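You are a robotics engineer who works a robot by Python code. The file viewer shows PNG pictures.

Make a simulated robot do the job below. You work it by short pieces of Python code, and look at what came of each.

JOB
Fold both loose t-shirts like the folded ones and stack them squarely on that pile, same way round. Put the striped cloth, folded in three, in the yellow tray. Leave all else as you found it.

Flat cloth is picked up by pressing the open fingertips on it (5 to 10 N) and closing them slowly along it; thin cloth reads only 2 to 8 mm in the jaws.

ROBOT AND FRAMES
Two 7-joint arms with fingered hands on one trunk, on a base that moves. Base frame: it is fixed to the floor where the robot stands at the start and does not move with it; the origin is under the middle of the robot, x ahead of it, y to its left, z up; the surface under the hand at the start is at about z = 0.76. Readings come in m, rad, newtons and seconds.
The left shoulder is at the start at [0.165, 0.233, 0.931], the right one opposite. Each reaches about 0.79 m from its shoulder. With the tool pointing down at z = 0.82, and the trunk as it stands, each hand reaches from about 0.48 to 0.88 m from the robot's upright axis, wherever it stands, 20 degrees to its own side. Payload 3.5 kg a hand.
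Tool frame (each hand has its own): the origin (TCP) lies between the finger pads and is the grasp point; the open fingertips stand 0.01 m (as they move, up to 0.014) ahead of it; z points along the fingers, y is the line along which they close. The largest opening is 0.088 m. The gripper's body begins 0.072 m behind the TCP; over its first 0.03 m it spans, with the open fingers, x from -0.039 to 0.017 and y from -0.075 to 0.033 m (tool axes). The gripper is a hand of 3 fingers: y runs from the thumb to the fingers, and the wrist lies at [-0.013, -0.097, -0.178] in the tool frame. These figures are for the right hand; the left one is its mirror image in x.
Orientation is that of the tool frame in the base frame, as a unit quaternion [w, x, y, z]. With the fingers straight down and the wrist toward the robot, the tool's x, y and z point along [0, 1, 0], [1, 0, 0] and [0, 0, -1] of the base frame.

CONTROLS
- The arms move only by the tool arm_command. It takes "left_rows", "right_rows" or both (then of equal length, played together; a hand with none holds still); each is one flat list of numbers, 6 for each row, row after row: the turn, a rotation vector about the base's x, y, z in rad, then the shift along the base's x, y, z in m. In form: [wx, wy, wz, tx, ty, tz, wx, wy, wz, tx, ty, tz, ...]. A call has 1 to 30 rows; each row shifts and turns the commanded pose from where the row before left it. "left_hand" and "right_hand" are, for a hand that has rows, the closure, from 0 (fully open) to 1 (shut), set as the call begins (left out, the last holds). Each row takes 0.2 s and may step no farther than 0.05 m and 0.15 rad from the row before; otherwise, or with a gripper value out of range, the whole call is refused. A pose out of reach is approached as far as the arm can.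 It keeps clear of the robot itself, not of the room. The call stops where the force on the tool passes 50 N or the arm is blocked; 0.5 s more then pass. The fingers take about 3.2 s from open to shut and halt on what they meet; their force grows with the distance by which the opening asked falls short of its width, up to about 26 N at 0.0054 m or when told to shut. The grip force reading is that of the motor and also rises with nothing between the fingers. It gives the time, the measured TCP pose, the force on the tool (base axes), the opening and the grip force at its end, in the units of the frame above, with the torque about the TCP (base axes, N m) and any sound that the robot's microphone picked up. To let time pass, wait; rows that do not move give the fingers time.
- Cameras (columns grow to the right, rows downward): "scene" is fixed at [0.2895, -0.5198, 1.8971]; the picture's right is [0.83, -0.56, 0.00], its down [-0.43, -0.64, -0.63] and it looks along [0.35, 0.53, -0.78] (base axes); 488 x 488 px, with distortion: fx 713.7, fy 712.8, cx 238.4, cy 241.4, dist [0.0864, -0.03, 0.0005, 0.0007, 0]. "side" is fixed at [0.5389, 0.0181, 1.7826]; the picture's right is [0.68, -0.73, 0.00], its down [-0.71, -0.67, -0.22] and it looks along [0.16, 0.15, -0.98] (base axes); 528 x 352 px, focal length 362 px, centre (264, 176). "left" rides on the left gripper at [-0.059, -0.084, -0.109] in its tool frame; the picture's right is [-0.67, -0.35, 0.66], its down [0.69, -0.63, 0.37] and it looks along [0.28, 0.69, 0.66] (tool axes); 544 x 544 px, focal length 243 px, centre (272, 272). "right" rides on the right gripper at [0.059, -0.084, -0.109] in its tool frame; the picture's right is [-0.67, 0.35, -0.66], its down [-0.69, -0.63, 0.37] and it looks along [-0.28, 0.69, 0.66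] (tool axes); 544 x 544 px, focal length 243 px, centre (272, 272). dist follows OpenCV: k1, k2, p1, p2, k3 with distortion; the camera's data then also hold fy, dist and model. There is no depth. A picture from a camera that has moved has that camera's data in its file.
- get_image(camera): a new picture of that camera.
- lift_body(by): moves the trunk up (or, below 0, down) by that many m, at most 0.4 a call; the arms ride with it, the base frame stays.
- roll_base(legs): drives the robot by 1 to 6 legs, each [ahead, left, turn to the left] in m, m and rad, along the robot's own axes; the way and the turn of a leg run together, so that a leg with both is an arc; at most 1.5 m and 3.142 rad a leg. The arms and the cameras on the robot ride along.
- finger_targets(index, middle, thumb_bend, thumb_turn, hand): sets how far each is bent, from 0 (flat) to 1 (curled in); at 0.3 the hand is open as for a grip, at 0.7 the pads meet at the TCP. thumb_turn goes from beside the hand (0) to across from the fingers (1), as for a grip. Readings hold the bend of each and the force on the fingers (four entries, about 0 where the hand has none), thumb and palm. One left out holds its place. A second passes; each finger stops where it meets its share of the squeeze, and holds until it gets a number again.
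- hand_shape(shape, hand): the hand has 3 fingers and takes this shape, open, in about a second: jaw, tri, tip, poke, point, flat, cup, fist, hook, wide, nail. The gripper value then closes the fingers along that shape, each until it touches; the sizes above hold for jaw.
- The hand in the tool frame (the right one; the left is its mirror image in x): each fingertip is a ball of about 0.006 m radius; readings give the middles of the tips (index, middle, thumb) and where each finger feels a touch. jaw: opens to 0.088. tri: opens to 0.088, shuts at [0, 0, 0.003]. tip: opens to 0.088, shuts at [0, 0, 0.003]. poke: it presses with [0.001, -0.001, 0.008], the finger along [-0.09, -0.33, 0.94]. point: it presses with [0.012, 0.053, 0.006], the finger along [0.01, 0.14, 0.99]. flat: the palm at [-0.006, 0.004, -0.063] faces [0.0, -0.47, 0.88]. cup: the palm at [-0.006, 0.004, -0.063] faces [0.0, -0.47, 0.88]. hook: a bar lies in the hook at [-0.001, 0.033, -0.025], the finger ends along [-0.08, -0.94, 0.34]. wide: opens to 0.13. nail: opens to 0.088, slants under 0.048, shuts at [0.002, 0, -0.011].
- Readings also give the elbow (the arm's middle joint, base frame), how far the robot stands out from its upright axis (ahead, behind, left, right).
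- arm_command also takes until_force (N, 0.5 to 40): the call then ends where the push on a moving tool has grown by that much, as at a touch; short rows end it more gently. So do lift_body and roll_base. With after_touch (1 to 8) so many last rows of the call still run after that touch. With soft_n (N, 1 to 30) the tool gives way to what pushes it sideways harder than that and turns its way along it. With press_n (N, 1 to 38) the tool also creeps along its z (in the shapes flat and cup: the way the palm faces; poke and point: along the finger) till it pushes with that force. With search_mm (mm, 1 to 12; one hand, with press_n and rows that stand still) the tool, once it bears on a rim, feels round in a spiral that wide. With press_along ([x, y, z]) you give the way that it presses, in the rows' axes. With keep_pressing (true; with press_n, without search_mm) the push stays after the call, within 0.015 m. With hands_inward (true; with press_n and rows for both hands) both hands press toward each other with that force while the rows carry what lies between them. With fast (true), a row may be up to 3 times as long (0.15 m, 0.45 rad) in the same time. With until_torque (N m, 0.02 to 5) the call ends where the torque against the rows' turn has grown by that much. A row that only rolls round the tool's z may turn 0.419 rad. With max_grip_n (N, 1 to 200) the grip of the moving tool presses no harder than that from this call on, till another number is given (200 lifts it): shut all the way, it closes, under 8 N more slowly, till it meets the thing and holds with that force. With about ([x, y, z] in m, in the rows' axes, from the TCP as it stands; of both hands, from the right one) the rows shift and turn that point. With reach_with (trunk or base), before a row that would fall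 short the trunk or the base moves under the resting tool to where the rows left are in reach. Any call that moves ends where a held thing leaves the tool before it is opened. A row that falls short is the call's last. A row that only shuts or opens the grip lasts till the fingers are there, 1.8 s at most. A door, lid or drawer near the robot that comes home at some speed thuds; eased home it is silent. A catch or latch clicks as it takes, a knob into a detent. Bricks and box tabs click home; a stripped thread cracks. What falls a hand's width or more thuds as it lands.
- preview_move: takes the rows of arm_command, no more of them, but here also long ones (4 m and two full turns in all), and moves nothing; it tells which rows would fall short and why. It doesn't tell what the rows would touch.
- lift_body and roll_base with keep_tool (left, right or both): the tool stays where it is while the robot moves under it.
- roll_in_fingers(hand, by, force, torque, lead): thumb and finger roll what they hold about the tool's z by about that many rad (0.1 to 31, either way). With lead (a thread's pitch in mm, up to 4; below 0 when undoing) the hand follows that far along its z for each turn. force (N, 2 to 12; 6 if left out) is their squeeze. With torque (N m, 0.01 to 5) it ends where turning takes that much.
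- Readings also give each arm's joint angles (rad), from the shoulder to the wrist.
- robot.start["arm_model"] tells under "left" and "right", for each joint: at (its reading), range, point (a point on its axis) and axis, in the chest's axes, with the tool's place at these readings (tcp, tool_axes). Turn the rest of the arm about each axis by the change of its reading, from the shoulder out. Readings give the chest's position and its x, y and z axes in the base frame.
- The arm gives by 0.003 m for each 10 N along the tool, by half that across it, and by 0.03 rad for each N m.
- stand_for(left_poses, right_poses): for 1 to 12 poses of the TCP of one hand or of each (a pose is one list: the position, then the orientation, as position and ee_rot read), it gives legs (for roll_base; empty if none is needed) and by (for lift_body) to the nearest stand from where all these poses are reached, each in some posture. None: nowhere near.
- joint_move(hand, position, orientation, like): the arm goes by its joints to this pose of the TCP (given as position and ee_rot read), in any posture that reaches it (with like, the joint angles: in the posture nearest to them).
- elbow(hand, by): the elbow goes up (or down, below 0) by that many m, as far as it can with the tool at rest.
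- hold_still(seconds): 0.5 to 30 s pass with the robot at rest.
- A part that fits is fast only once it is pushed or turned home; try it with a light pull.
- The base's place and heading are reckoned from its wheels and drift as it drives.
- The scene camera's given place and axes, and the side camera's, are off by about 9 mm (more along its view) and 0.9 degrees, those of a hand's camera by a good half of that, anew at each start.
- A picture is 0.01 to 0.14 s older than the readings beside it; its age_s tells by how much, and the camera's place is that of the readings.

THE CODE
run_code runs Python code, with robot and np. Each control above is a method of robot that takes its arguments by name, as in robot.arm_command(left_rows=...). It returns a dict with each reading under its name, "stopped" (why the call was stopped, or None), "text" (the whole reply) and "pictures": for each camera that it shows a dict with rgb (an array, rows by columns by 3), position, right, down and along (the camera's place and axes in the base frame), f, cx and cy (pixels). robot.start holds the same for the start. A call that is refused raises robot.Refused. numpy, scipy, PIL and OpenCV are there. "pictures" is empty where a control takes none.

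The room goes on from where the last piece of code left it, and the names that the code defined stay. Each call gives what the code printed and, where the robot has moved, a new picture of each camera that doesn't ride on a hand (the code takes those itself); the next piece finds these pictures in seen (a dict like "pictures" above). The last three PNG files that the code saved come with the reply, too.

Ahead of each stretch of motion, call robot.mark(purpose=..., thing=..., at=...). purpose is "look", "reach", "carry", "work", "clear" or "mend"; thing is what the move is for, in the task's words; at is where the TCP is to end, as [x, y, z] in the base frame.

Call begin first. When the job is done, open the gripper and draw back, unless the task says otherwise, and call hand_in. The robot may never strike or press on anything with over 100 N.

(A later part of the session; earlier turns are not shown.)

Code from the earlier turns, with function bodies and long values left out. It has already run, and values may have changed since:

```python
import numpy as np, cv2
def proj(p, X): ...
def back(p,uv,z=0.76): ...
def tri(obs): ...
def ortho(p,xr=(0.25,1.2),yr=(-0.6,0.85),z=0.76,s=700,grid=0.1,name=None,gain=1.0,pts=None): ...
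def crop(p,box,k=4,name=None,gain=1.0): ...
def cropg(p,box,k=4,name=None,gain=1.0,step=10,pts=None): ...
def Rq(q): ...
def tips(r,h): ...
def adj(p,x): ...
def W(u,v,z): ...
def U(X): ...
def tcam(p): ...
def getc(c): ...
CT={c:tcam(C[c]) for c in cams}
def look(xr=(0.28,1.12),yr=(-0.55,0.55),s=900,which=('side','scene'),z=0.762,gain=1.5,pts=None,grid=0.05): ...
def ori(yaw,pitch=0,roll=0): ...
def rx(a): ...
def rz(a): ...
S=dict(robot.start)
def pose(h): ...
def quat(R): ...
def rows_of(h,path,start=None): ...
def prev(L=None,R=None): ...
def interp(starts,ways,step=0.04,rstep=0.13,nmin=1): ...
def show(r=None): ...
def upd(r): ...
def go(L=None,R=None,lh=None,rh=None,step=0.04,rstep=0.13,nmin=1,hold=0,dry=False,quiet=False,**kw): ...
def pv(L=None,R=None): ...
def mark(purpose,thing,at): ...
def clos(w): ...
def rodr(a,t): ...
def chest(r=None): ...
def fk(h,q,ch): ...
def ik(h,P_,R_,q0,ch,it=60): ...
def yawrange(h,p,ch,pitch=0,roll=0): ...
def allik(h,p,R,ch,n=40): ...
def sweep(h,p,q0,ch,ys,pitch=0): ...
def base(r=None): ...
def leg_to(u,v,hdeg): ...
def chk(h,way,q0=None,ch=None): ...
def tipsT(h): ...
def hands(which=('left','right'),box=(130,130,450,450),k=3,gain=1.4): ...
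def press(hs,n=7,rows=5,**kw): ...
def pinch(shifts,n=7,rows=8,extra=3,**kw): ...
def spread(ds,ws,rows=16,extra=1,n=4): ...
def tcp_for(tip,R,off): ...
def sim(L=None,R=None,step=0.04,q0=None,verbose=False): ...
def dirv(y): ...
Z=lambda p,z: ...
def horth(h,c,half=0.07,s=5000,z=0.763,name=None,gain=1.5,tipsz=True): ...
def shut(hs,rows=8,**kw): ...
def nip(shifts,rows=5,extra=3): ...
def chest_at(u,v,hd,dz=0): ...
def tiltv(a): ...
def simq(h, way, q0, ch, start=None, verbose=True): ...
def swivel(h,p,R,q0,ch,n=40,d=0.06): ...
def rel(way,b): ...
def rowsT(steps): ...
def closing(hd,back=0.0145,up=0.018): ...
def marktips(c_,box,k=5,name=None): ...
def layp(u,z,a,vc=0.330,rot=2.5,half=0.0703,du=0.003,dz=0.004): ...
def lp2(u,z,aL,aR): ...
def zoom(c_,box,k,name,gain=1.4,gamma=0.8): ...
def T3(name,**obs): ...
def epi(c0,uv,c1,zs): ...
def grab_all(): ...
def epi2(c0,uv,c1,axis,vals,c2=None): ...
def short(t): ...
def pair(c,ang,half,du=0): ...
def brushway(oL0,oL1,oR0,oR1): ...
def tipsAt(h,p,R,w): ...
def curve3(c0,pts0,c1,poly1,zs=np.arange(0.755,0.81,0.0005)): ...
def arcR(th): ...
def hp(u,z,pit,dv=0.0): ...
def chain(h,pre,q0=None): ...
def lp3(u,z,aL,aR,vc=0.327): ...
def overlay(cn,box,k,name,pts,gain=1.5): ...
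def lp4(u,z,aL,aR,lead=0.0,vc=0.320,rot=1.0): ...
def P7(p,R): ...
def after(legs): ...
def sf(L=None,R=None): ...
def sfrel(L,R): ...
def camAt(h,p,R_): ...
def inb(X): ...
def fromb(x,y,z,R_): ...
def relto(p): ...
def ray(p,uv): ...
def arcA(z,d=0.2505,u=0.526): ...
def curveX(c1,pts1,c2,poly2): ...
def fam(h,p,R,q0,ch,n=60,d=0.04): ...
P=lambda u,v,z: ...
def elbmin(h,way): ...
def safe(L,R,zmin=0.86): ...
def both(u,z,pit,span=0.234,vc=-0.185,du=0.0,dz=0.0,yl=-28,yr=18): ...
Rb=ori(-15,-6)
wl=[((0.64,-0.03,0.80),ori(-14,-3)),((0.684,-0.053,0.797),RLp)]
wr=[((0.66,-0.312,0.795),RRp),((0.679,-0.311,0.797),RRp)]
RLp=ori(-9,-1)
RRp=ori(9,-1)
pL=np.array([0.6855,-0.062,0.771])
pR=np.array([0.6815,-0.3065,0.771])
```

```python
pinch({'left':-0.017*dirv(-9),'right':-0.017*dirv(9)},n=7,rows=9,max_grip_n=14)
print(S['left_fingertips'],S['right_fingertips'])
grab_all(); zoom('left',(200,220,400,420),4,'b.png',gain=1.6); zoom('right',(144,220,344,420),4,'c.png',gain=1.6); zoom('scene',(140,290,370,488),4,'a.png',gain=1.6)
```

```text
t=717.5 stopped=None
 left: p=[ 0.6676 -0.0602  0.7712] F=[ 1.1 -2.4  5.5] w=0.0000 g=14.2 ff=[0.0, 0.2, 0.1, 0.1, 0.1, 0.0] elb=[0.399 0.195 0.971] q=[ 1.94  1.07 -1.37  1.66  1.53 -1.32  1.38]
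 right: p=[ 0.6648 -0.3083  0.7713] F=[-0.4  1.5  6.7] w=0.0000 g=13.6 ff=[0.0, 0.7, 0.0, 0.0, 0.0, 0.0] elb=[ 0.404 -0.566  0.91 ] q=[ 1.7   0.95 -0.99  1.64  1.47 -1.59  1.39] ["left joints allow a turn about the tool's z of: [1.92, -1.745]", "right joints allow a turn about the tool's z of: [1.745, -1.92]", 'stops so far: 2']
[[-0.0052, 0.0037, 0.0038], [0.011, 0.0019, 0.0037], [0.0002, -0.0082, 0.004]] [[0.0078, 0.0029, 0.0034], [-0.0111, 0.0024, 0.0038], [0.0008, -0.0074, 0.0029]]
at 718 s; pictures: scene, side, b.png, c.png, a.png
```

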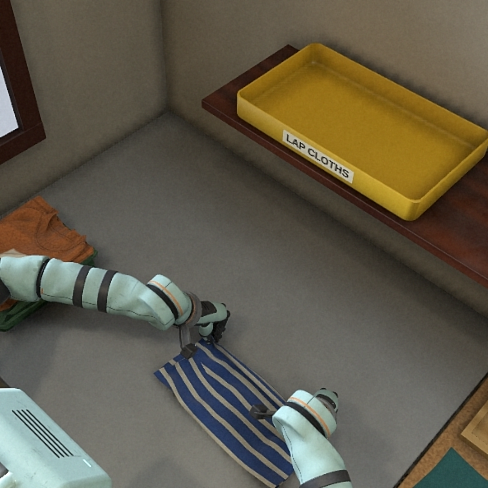

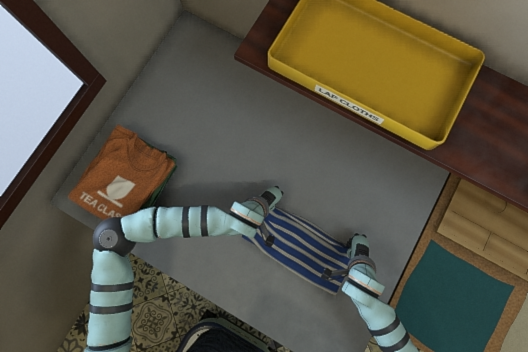

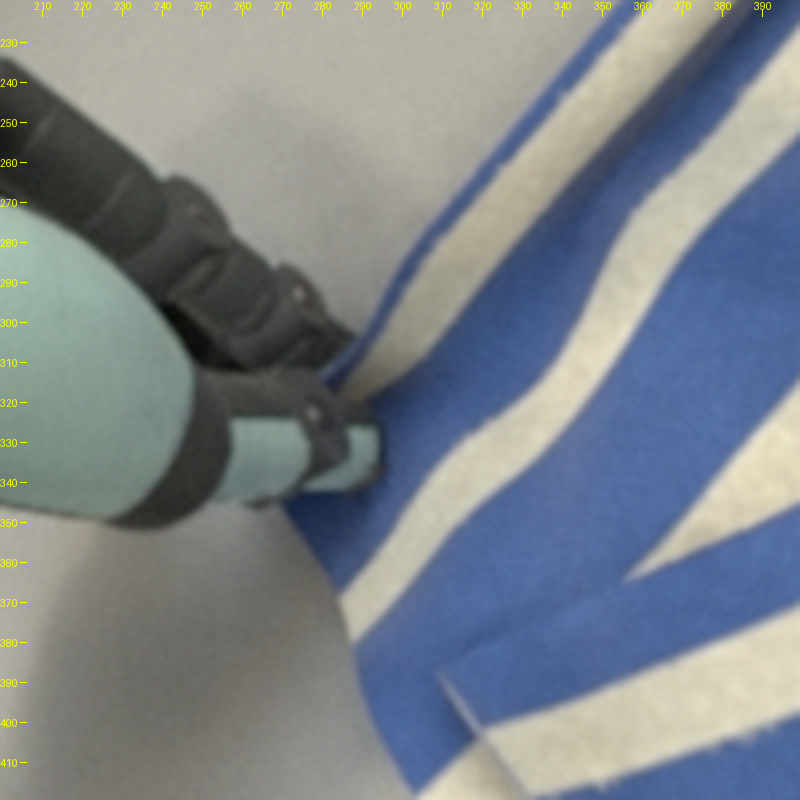

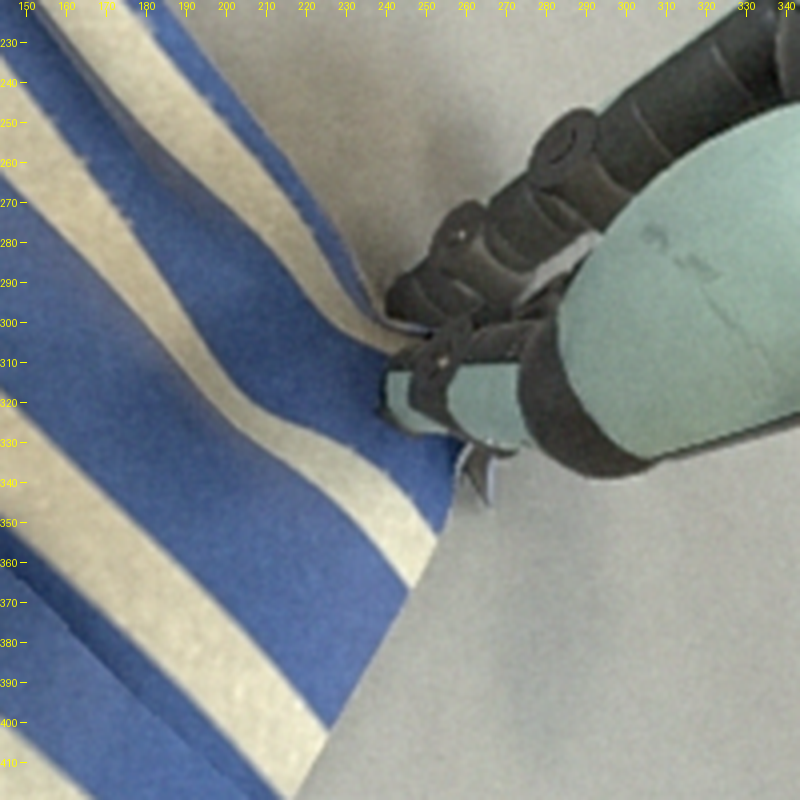

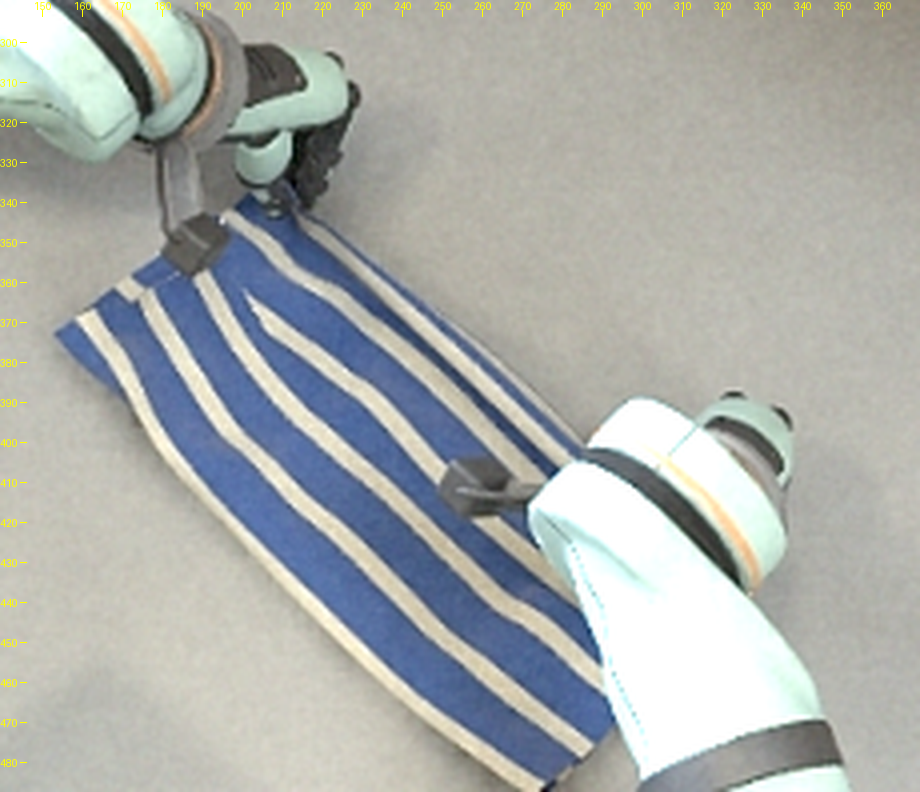

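```python
wl=[((0.658,-0.0615,0.790),ori(-10,2)),((0.634,-0.0615,0.806),ori(-11,6)),((0.607,-0.061,0.804),ori(-12,10)),((0.588,-0.060,0.794),ori(-13,12))]
wr=[((0.655,-0.3065,0.790),ori(10,2)),((0.630,-0.3065,0.806),ori(11,6)),((0.602,-0.306,0.804),ori(12,10)),((0.582,-0.305,0.794),ori(13,12))]
sim(wl,wr)
if safe(wl,wr,0.89):
    mark('work','striped cloth',wr[-1][0])
    go(L=wl,R=wr,step=0.011)
    grab_all(); look((0.47,0.75),(-0.38,0.02),s=2500,which=('side',)); zoom('left',(200,130,450,430),3,'b.png',gain=1.6); zoom('right',(94,130,344,430),3,'c.png',gain=1.6)
```

```text
left: maxerr 0.000 elbow zmin 0.977 v[0.20,0.25] end [0.36 0.25 0.98] wrist zmin 0.95 zmax 0.97 umax 0.56 vmax -0.02 qend [ 1.88  1.29 -1.35  2.15  1.21 -1.31  1.68] q4[1.72,2.15]
 right: maxerr 0.000 elbow zmin 0.911 v[-0.62,-0.57] end [ 0.37 -0.62  0.91] wrist zmin 0.95 zmax 0.97 umax 0.56 vmax -0.34 qend [ 1.59  1.14 -0.96  2.15  1.26 -1.59  1.65] q4[1.71,2.15]
4 rows: every row is in reach
left elbow min 0.970; right elbow min 0.908; OK
t=721.4 stopped=None
 left: p=[ 0.5887 -0.059   0.7912] F=[0.8 0.3 1. ] w=0.0000 g=14.1 ff=[0.0, 0.0, 0.1, 0.0, 0.1, 0.0] elb=[0.357 0.249 0.977] q=[ 1.87  1.29 -1.32  2.17  1.22 -1.34  1.68]
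 right: p=[ 0.5821 -0.3059  0.7897] F=[-0.3  0.8  0.5] w=0.0000 g=14.0 ff=[0.0, 0.1, 0.0, 0.1, 0.0, 0.1] elb=[ 0.368 -0.62   0.91 ] q=[ 1.58  1.14 -0.95  2.17  1.26 -1.61  1.66] ["left joints allow a turn about the tool's z of: [2.618, -0.873]", "right joints allow a turn about the tool's z of: [0.873, -2.618]", 'stops so far: 2']
at 721 s; pictures: scene, side, o_side.png, b.png, c.png
```

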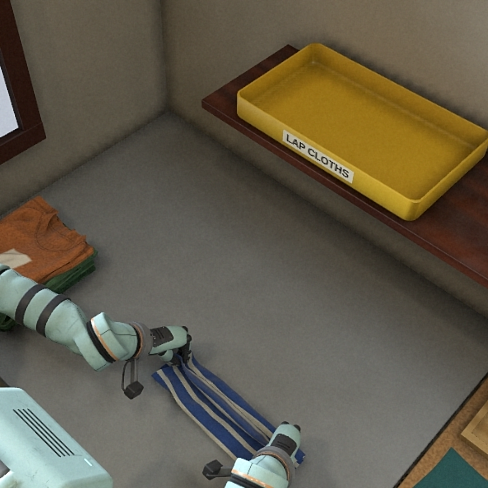

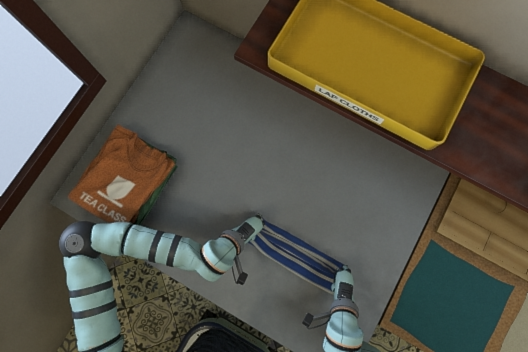

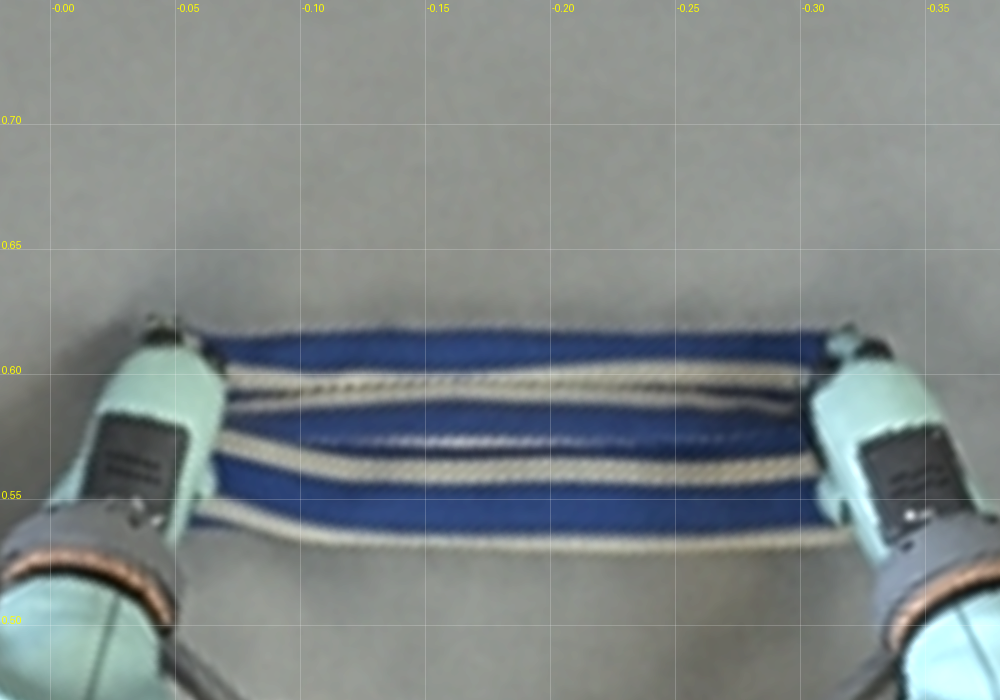

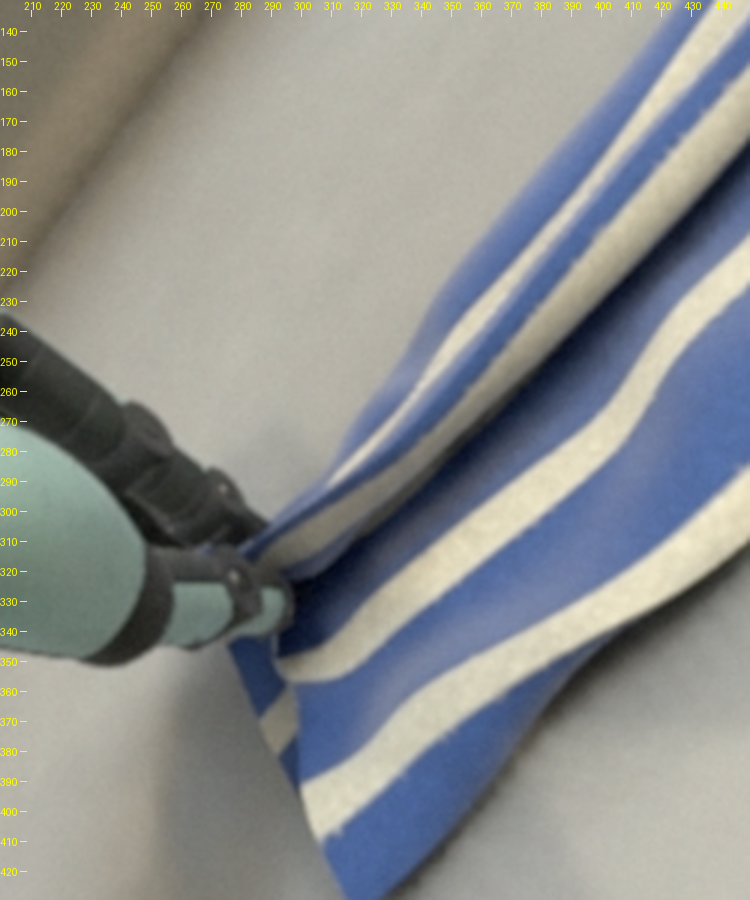

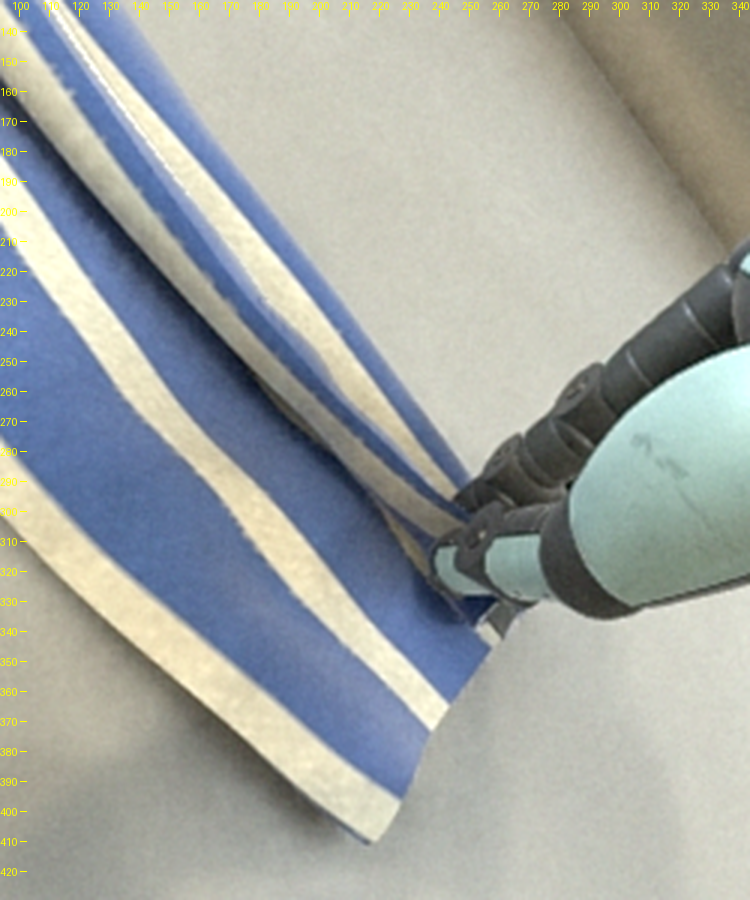

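```python
pl,Rl=pose('left'); pr,Rr=pose('right')
wl0=[((0.587,-0.059,0.7845),ori(-13,4))]; wr0=[((0.581,-0.306,0.7835),ori(13,4))]
wl1=[((0.577,-0.058,0.785),ori(-13,-8))]; wr1=[((0.571,-0.307,0.7845),ori(13,-8))]
wl2=[((0.55,-0.057,0.7835),ori(-13,-13)),((0.513,-0.056,0.784),ori(-13,-13))]; wr2=[((0.545,-0.308,0.783),ori(13,-13)),((0.507,-0.309,0.7835),ori(13,-13))]
sim(wl0+wl1+wl2,wr0+wr1+wr2)
if safe(wl0+wl1+wl2,wr0+wr1+wr2,0.89):
    mark('clear','striped cloth',wr2[-1][0])
    go(L=wl0,R=wr0,step=0.006,rstep=0.07,quiet=True)
    go(L=wl1,R=wr1,lh=clos(0.022),rh=clos(0.022),nmin=5,quiet=True)
    grab_all(); look((0.47,0.7),(-0.38,0.02),s=2500,which=('side',)); zoom('left',(200,130,450,430),3,'b.png',gain=1.6); zoom('right',(94,130,344,430),3,'c.png',gain=1.6); show()
```

```text
left: maxerr 0.000 elbow zmin 0.977 v[0.22,0.24] end [0.36 0.24 1.01] wrist zmin 0.95 zmax 0.98 umax 0.51 vmax -0.02 qend [ 2.03  1.27 -1.41  2.14  1.82 -1.52  1.6 ] q4[1.94,2.14]
 right: maxerr 0.000 elbow zmin 0.910 v[-0.61,-0.59] end [ 0.38 -0.61  0.95] wrist zmin 0.95 zmax 0.98 umax 0.50 vmax -0.33 qend [ 1.76  1.15 -1.06  2.13  1.86 -1.82  1.73] q4[1.94,2.13]
6 rows: every row is in reach
left elbow min 0.976; right elbow min 0.908; OK
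t=724.7 stopped=None
 left: p=[ 0.5765 -0.0584  0.7851] F=[ 1.5 -1.2  0.6] w=0.0238 g=0.1 ff=[0.0, 0.0, 0.0, 0.0, 0.0, 0.1] elb=[0.373 0.226 0.997] q=[ 2.    1.21 -1.38  1.96  1.72 -1.44  1.47]
 right: p=[ 0.571  -0.3072  0.7848] F=[-1.2 -0.2 -0.2] w=0.0231 g=0.1 ff=[0.0, 0.0, 0.0, 0.1, 0.1, 0.0] elb=[ 0.386 -0.596  0.934] q=[ 1.73  1.09 -1.01  1.96  1.72 -1.75  1.56] ["left joints allow a turn about the tool's z of: [1.92, -1.745]", "right joints allow a turn about the tool's z of: [1.745, -1.92]", 'stops so far: 2']
at 725 s; pictures: scene, side, o_side.png, b.png, c.png
```

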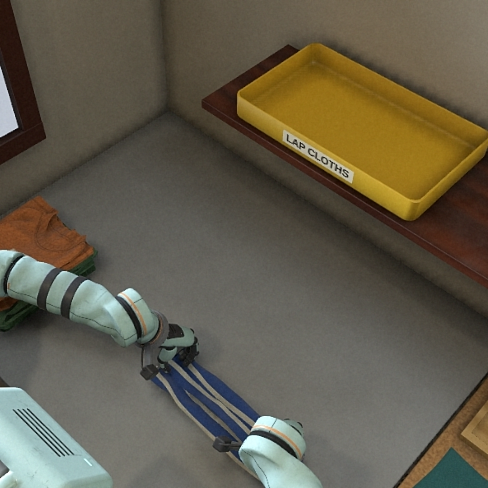

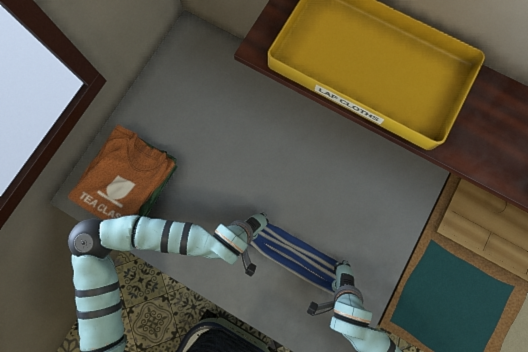

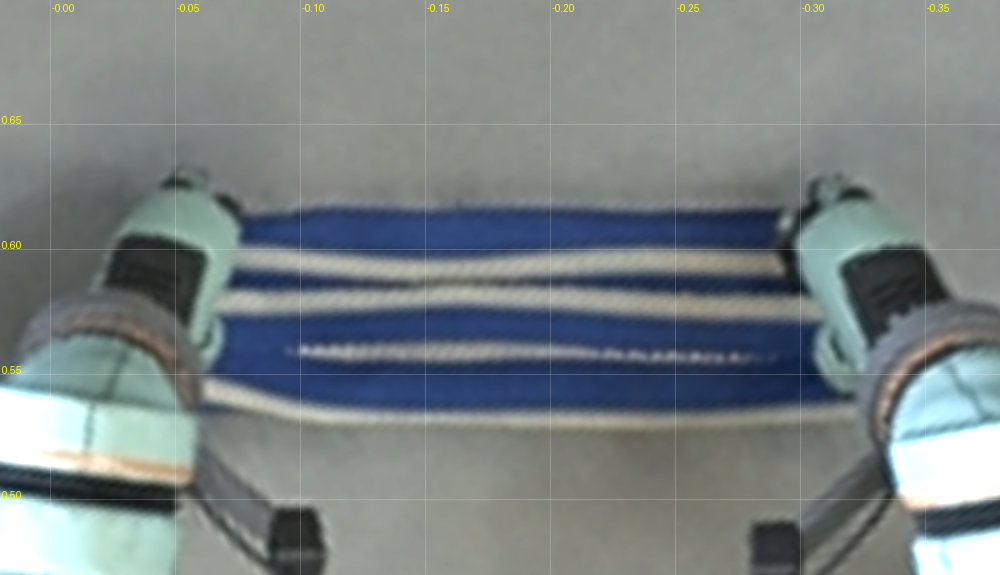

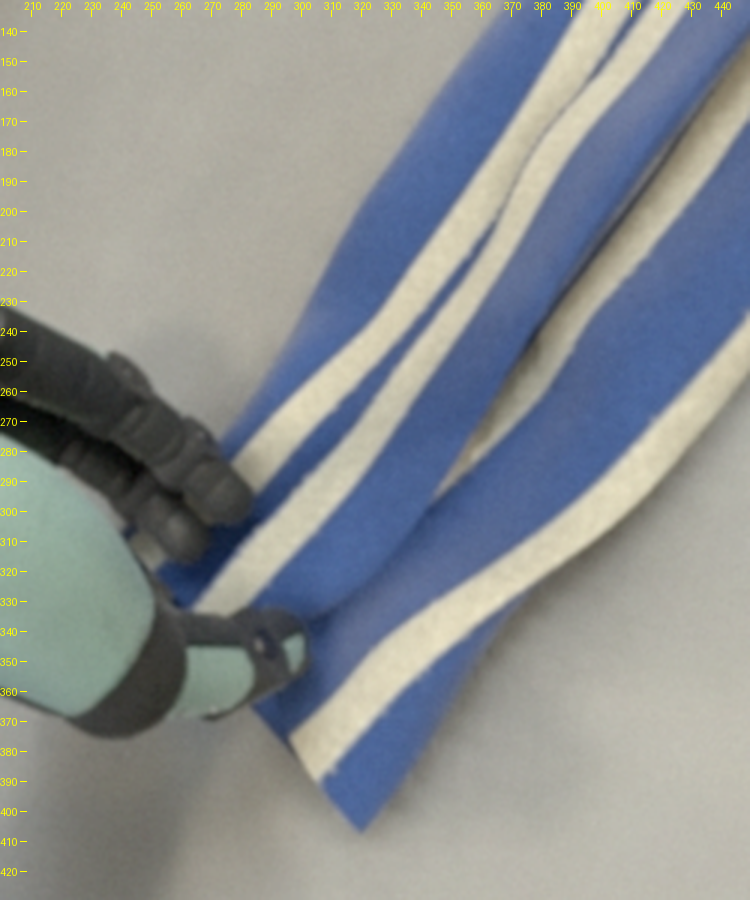

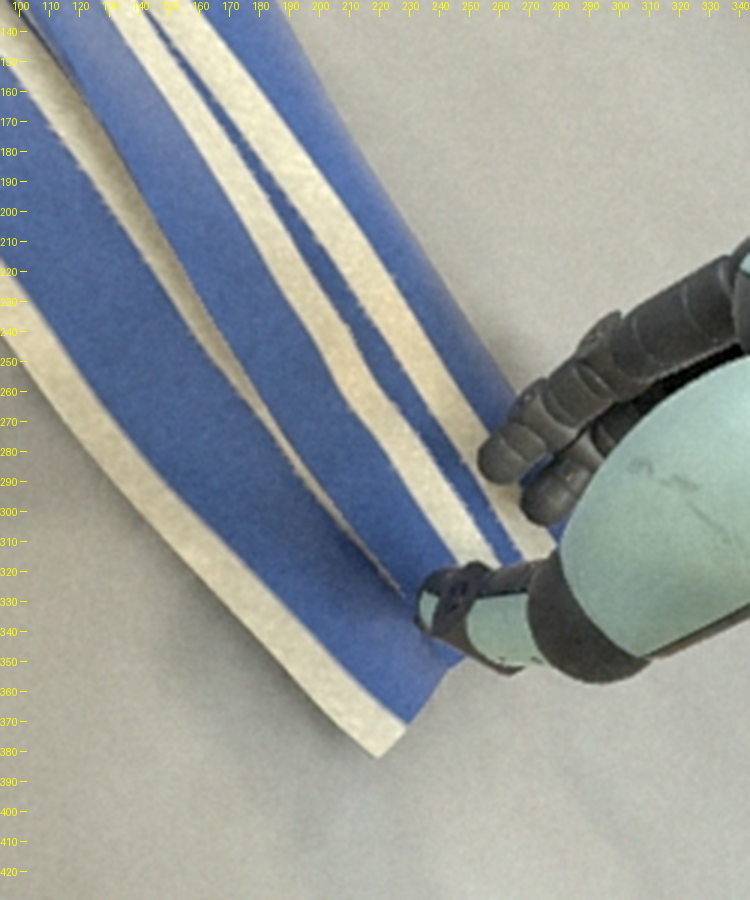

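```python
from scipy.ndimage import map_coordinates, gaussian_filter1d
def prof(c,v,z,us):
    g=CT[c]['rgb'].astype(float); w=g[...,0]+g[...,1]
    uv=np.array([np.ravel(proj(CT[c],np.array([u,v,z]))) for u in us])
    return map_coordinates(w,[uv[:,1],uv[:,0]],order=1)
def stripes(c,v,z=0.772,u0=0.52,u1=0.64):
    us=np.arange(u0,u1,0.0005); p=gaussian_filter1d(prof(c,v,z,us),2); th=(p.max()+np.percentile(p,20))/2; m=p>th
    out=[];i=0
    while i<len(m):
        if m[i]:
            j=i
            while j<len(m) and m[j]: j+=1
            out.append((round(us[i],4),round(us[j-1],4))); i=j
        else: i+=1
    return out
for v,h in [(-0.085,'left'),(-0.10,'left'),(-0.18,'left'),(-0.18,'right'),(-0.265,'right'),(-0.28,'right')]:
    print(v,h,stripes(h,v),'\n     side',stripes('side',v),'\n     scene',stripes('scene',v))
print(CT['left']['position'],CT['right']['position'],CT['side']['position']); print(np.round(tipsT('left'),4),np.round(tipsT('right'),4))
```

```text
-0.085 left [(np.float64(0.52), np.float64(0.5285)), (np.float64(0.5385), np.float64(0.545)), (np.float64(0.575), np.float64(0.583)), (np.float64(0.592), np.float64(0.601)), (np.float64(0.6335), np.float64(0.6395))] 
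     side [(np.float64(0.52), np.float64(0.5425)), (np.float64(0.5745), np.float64(0.582)), (np.float64(0.5925), np.float64(0.6)), (np.float64(0.616), np.float64(0.6395))] 
     scene [(np.float64(0.52), np.float64(0.523)), (np.float64(0.534), np.float64(0.541)), (np.float64(0.573), np.float64(0.5805)), (np.float64(0.5905), np.float64(0.5985)), (np.float64(0.638), np.float64(0.6395))]
-0.1 left [(np.float64(0.52), np.float64(0.526)), (np.float64(0.5345), np.float64(0.5405)), (np.float64(0.5755), np.float64(0.5815)), (np.float64(0.5885), np.float64(0.5975)), (np.float64(0.612), np.float64(0.6395))] 
     side [(np.float64(0.52), np.float64(0.5385)), (np.float64(0.575), np.float64(0.582)), (np.float64(0.591), np.float64(0.5985)), (np.float64(0.617), np.float64(0.6395))] 
     scene [(np.float64(0.52), np.float64(0.5215)), (np.float64(0.53), np.float64(0.5365)), (np.float64(0.573), np.float64(0.5795)), (np.float64(0.5885), np.float64(0.5965)), (np.float64(0.6155), np.float64(0.6395))]
-0.18 left [(np.float64(0.529), np.float64(0.535)), (np.float64(0.5555), np.float64(0.5585)), (np.float64(0.5765), np.float64(0.5825)), (np.float64(0.585), np.float64(0.5945)), (np.float64(0.615), np.float64(0.6395))] 
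     side [(np.float64(0.52), np.float64(0.5345)), (np.float64(0.557), np.float64(0.5615)), (np.float64(0.5775), np.float64(0.5845)), (np.float64(0.588), np.float64(0.596)), (np.float64(0.618), np.float64(0.6395))] 
     scene [(np.float64(0.52), np.float64(0.5315)), (np.float64(0.553), np.float64(0.5585)), (np.float64(0.575), np.float64(0.5825)), (np.float64(0.585), np.float64(0.5935)), (np.float64(0.6155), np.float64(0.6395))]
-0.18 right [(np.float64(0.529), np.float64(0.5345)), (np.float64(0.5535), np.float64(0.5585)), (np.float64(0.577), np.float64(0.592)), (np.float64(0.6145), np.float64(0.6395))] 
     side [(np.float64(0.52), np.float64(0.5345)), (np.float64(0.557), np.float64(0.5615)), (np.float64(0.5775), np.float64(0.5845)), (np.float64(0.588), np.float64(0.596)), (np.float64(0.618), np.float64(0.6395))] 
     scene [(np.float64(0.52), np.float64(0.5315)), (np.float64(0.553), np.float64(0.5585)), (np.float64(0.575), np.float64(0.5825)), (np.float64(0.585), np.float64(0.5935)), (np.float64(0.6155), np.float64(0.6395))]
-0.265 right [(np.float64(0.52), np.float64(0.5225)), (np.float64(0.528), np.float64(0.533)), (np.float64(0.571), np.float64(0.578)), (np.float64(0.586), np.float64(0.595)), (np.float64(0.6085), np.float64(0.6395))] 
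     side [(np.float64(0.52), np.float64(0.5345)), (np.float64(0.5725), np.float64(0.5805)), (np.float64(0.59), np.float64(0.599)), (np.float64(0.616), np.float64(0.6395))] 
     scene [(np.float64(0.561), np.float64(0.589)), (np.float64(0.6055), np.float64(0.6315))]
-0.28 right [(np.float64(0.52), np.float64(0.5255)), (np.float64(0.5285), np.float64(0.535)), (np.float64(0.5705), np.float64(0.578)), (np.float64(0.5855), np.float64(0.594)), (np.float64(0.6125), np.float64(0.6395))] 
     side [(np.float64(0.52), np.float64(0.536)), (np.float64(0.572), np.float64(0.5805)), (np.float64(0.5905), np.float64(0.5975)), (np.float64(0.617), np.float64(0.6395))] 
     scene [(np.float64(0.538), np.float64(0.544)), (np.float64(0.5465), np.float64(0.5585)), (np.float64(0.565), np.float64(0.592)), (np.float64(0.6085), np.float64(0.632))]
[ 0.5023 -0.0994  0.9015] [ 0.4966 -0.2745  0.9004] [ 0.5302 -0.109   1.7732]
[[ 0.5913 -0.0662  0.7788]
 [ 0.594  -0.0537  0.7801]
 [ 0.5597 -0.0546  0.7855]] [[ 0.5858 -0.2987  0.7796]
 [ 0.5889 -0.3123  0.7798]
 [ 0.5542 -0.3111  0.7852]]
at 725 s; pictures: none, as the robot has not moved
```

```python
wl2=[((0.577,-0.060,0.7825),ori(-13,-13)),((0.55,-0.058,0.7825),ori(-13,-13)),((0.520,-0.056,0.783),ori(-13,-13))]
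wr2=[((0.572,-0.306,0.782),ori(13,-13)),((0.545,-0.308,0.782),ori(13,-13)),((0.515,-0.310,0.7825),ori(13,-13))]
if safe(wl2,wr2,0.89):
    mark('work','striped cloth',wr2[-1][0])
    go(L=wl2[:1],R=wr2[:1],step=0.005,quiet=True)
    go(L=wl2[1:],R=wr2[1:],step=0.006)
    grab_all(); look((0.47,0.7),(-0.38,0.02),s=2500,which=('side',)); zoom('left',(200,100,450,400),3,'b.png',gain=1.6); zoom('right',(94,100,344,400),3,'c.png',gain=1.6)
```

```text
left elbow min 0.994; right elbow min 0.932; OK
t=729.4 stopped=None
 left: p=[ 0.5198 -0.0555  0.7831] F=[2.  0.2 1.5] w=0.0240 g=0.0 ff=[0.0, 0.0, 0.0, 0.1, 0.1, 0.1] elb=[0.362 0.235 1.008] q=[ 2.04  1.27 -1.41  2.13  1.83 -1.52  1.6 ]
 right: p=[ 0.5141 -0.3098  0.7833] F=[-0.7 -1.3  0.8] w=0.0231 g=0.2 ff=[0.1, 0.1, 0.0, 0.1, 0.1, 0.1] elb=[ 0.378 -0.608  0.951] q=[ 1.78  1.15 -1.06  2.12  1.86 -1.81  1.72] ["left joints allow a turn about the tool's z of: [1.745, -1.745]", "right joints allow a turn about the tool's z of: [1.745, -1.745]", 'stops so far: 2']
at 729 s; pictures: scene, side, o_side.png, b.png, c.png
```

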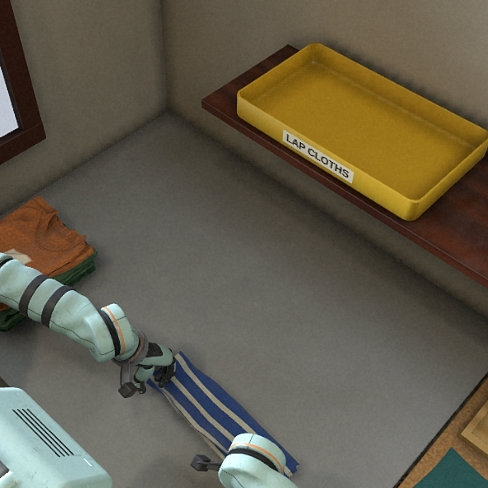

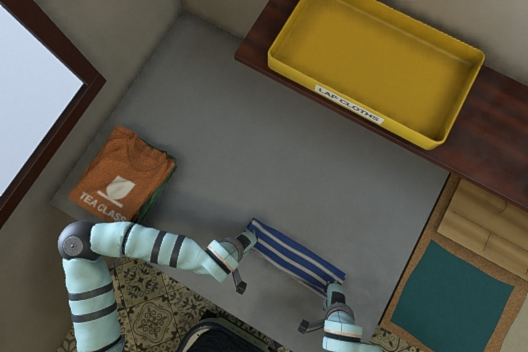

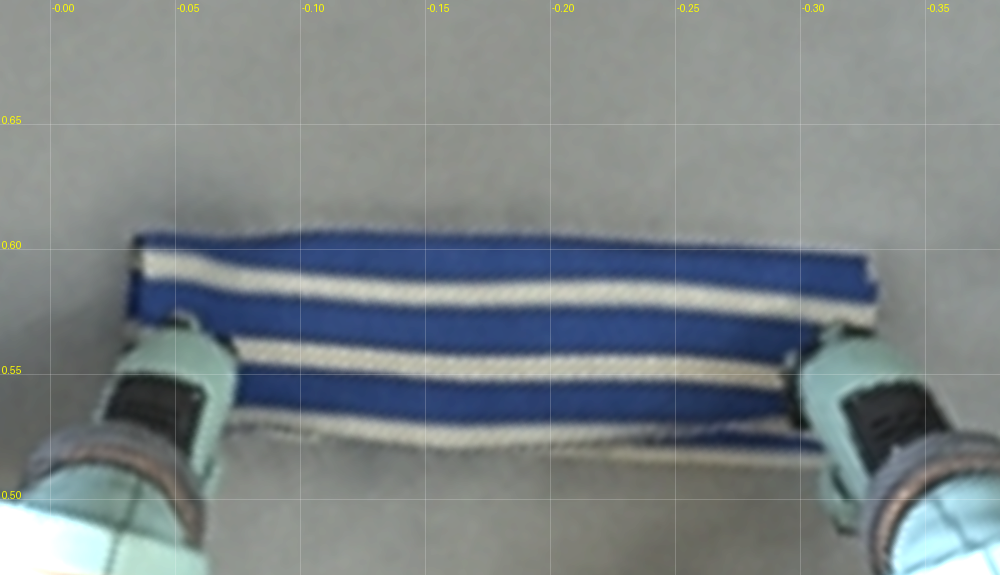

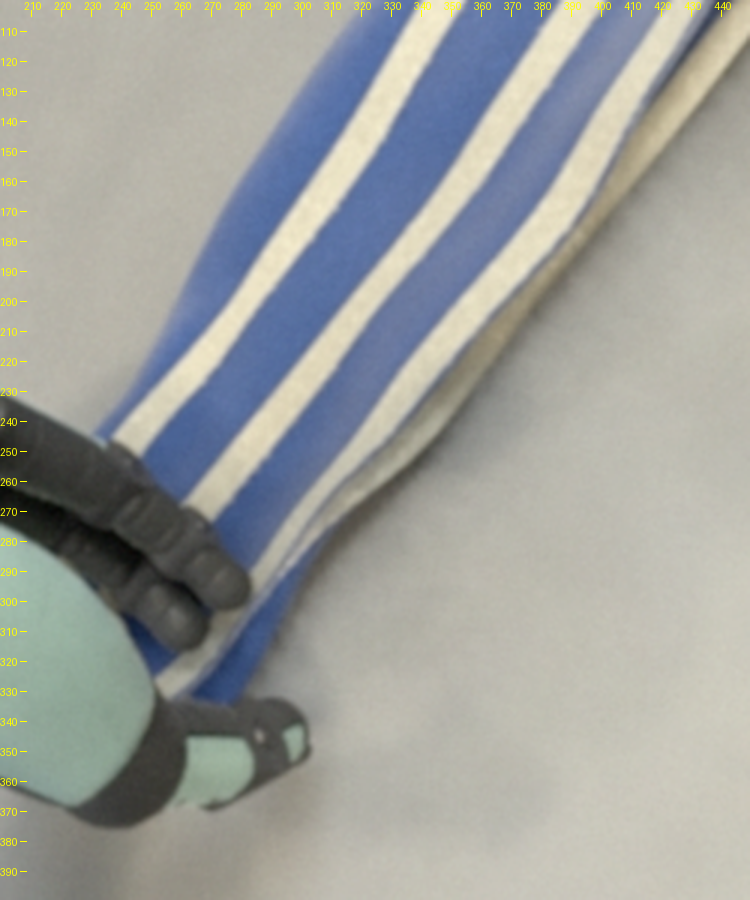

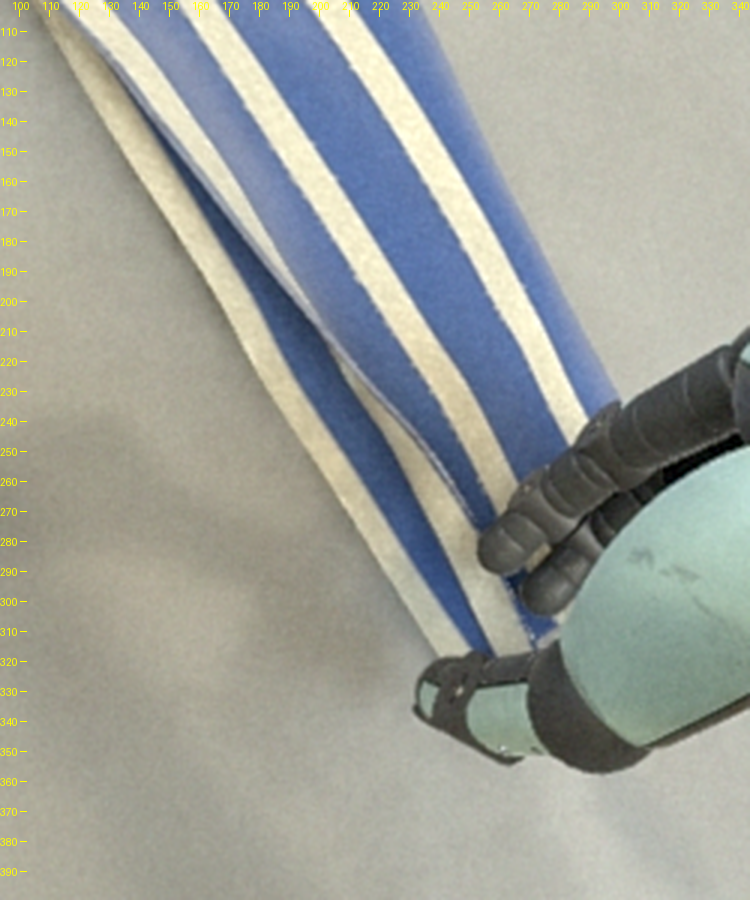

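```python
wl3=[((0.510,-0.055,0.790),ori(-13,-13)),((0.508,-0.055,0.800),ori(-14,-11)),((0.518,-0.055,0.812),ori(-15,-8))]
wr3=[((0.504,-0.310,0.7835),ori(13,-13)),((0.494,-0.311,0.786),ori(14,-12)),((0.505,-0.311,0.812),ori(15,-8))]
if safe(wl3,wr3,0.89):
    mark('work','striped cloth',wr3[1][0])
    go(L=wl3[:2],R=wr3[:2],step=0.006,quiet=True)
    mark('clear','striped cloth',wr3[2][0])
    go(L=wl3[2:],R=wr3[2:],lh=clos(0.04),rh=clos(0.04),step=0.01,nmin=3)
    grab_all(); look((0.47,0.7),(-0.38,0.02),s=2500,which=('side',)); horth('left',(0.555,-0.085),half=0.07,s=6000,name='b.png',z=0.77); horth('right',(0.555,-0.28),half=0.07,s=6000,name='c.png',z=0.77)
```

```text
left elbow min 1.006; right elbow min 0.948; OK
t=731.9 stopped=None
 left: p=[ 0.5178 -0.0554  0.8117] F=[ 0.4  0.3 -0.7] w=0.0396 g=0.0 ff=[0.0, 0.0, 0.0, 0.0, 0.0, 0.0] elb=[0.349 0.244 1.018] q=[ 2.07  1.32 -1.37  2.19  1.8  -1.51  1.59]
 right: p=[ 0.5046 -0.3107  0.8123] F=[-1.  -0.9  1.2] w=0.0396 g=0.1 ff=[0.0, 0.0, 0.1, 0.0, 0.1, 0.0] elb=[ 0.368 -0.618  0.966] q=[ 1.81  1.21 -1.02  2.21  1.86 -1.8   1.72] ["left joints allow a turn about the tool's z of: [1.745, -1.745]", "right joints allow a turn about the tool's z of: [1.745, -1.745]", 'stops so far: 2']
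at 732 s; pictures: scene, side, o_side.png, b.png, c.png
```

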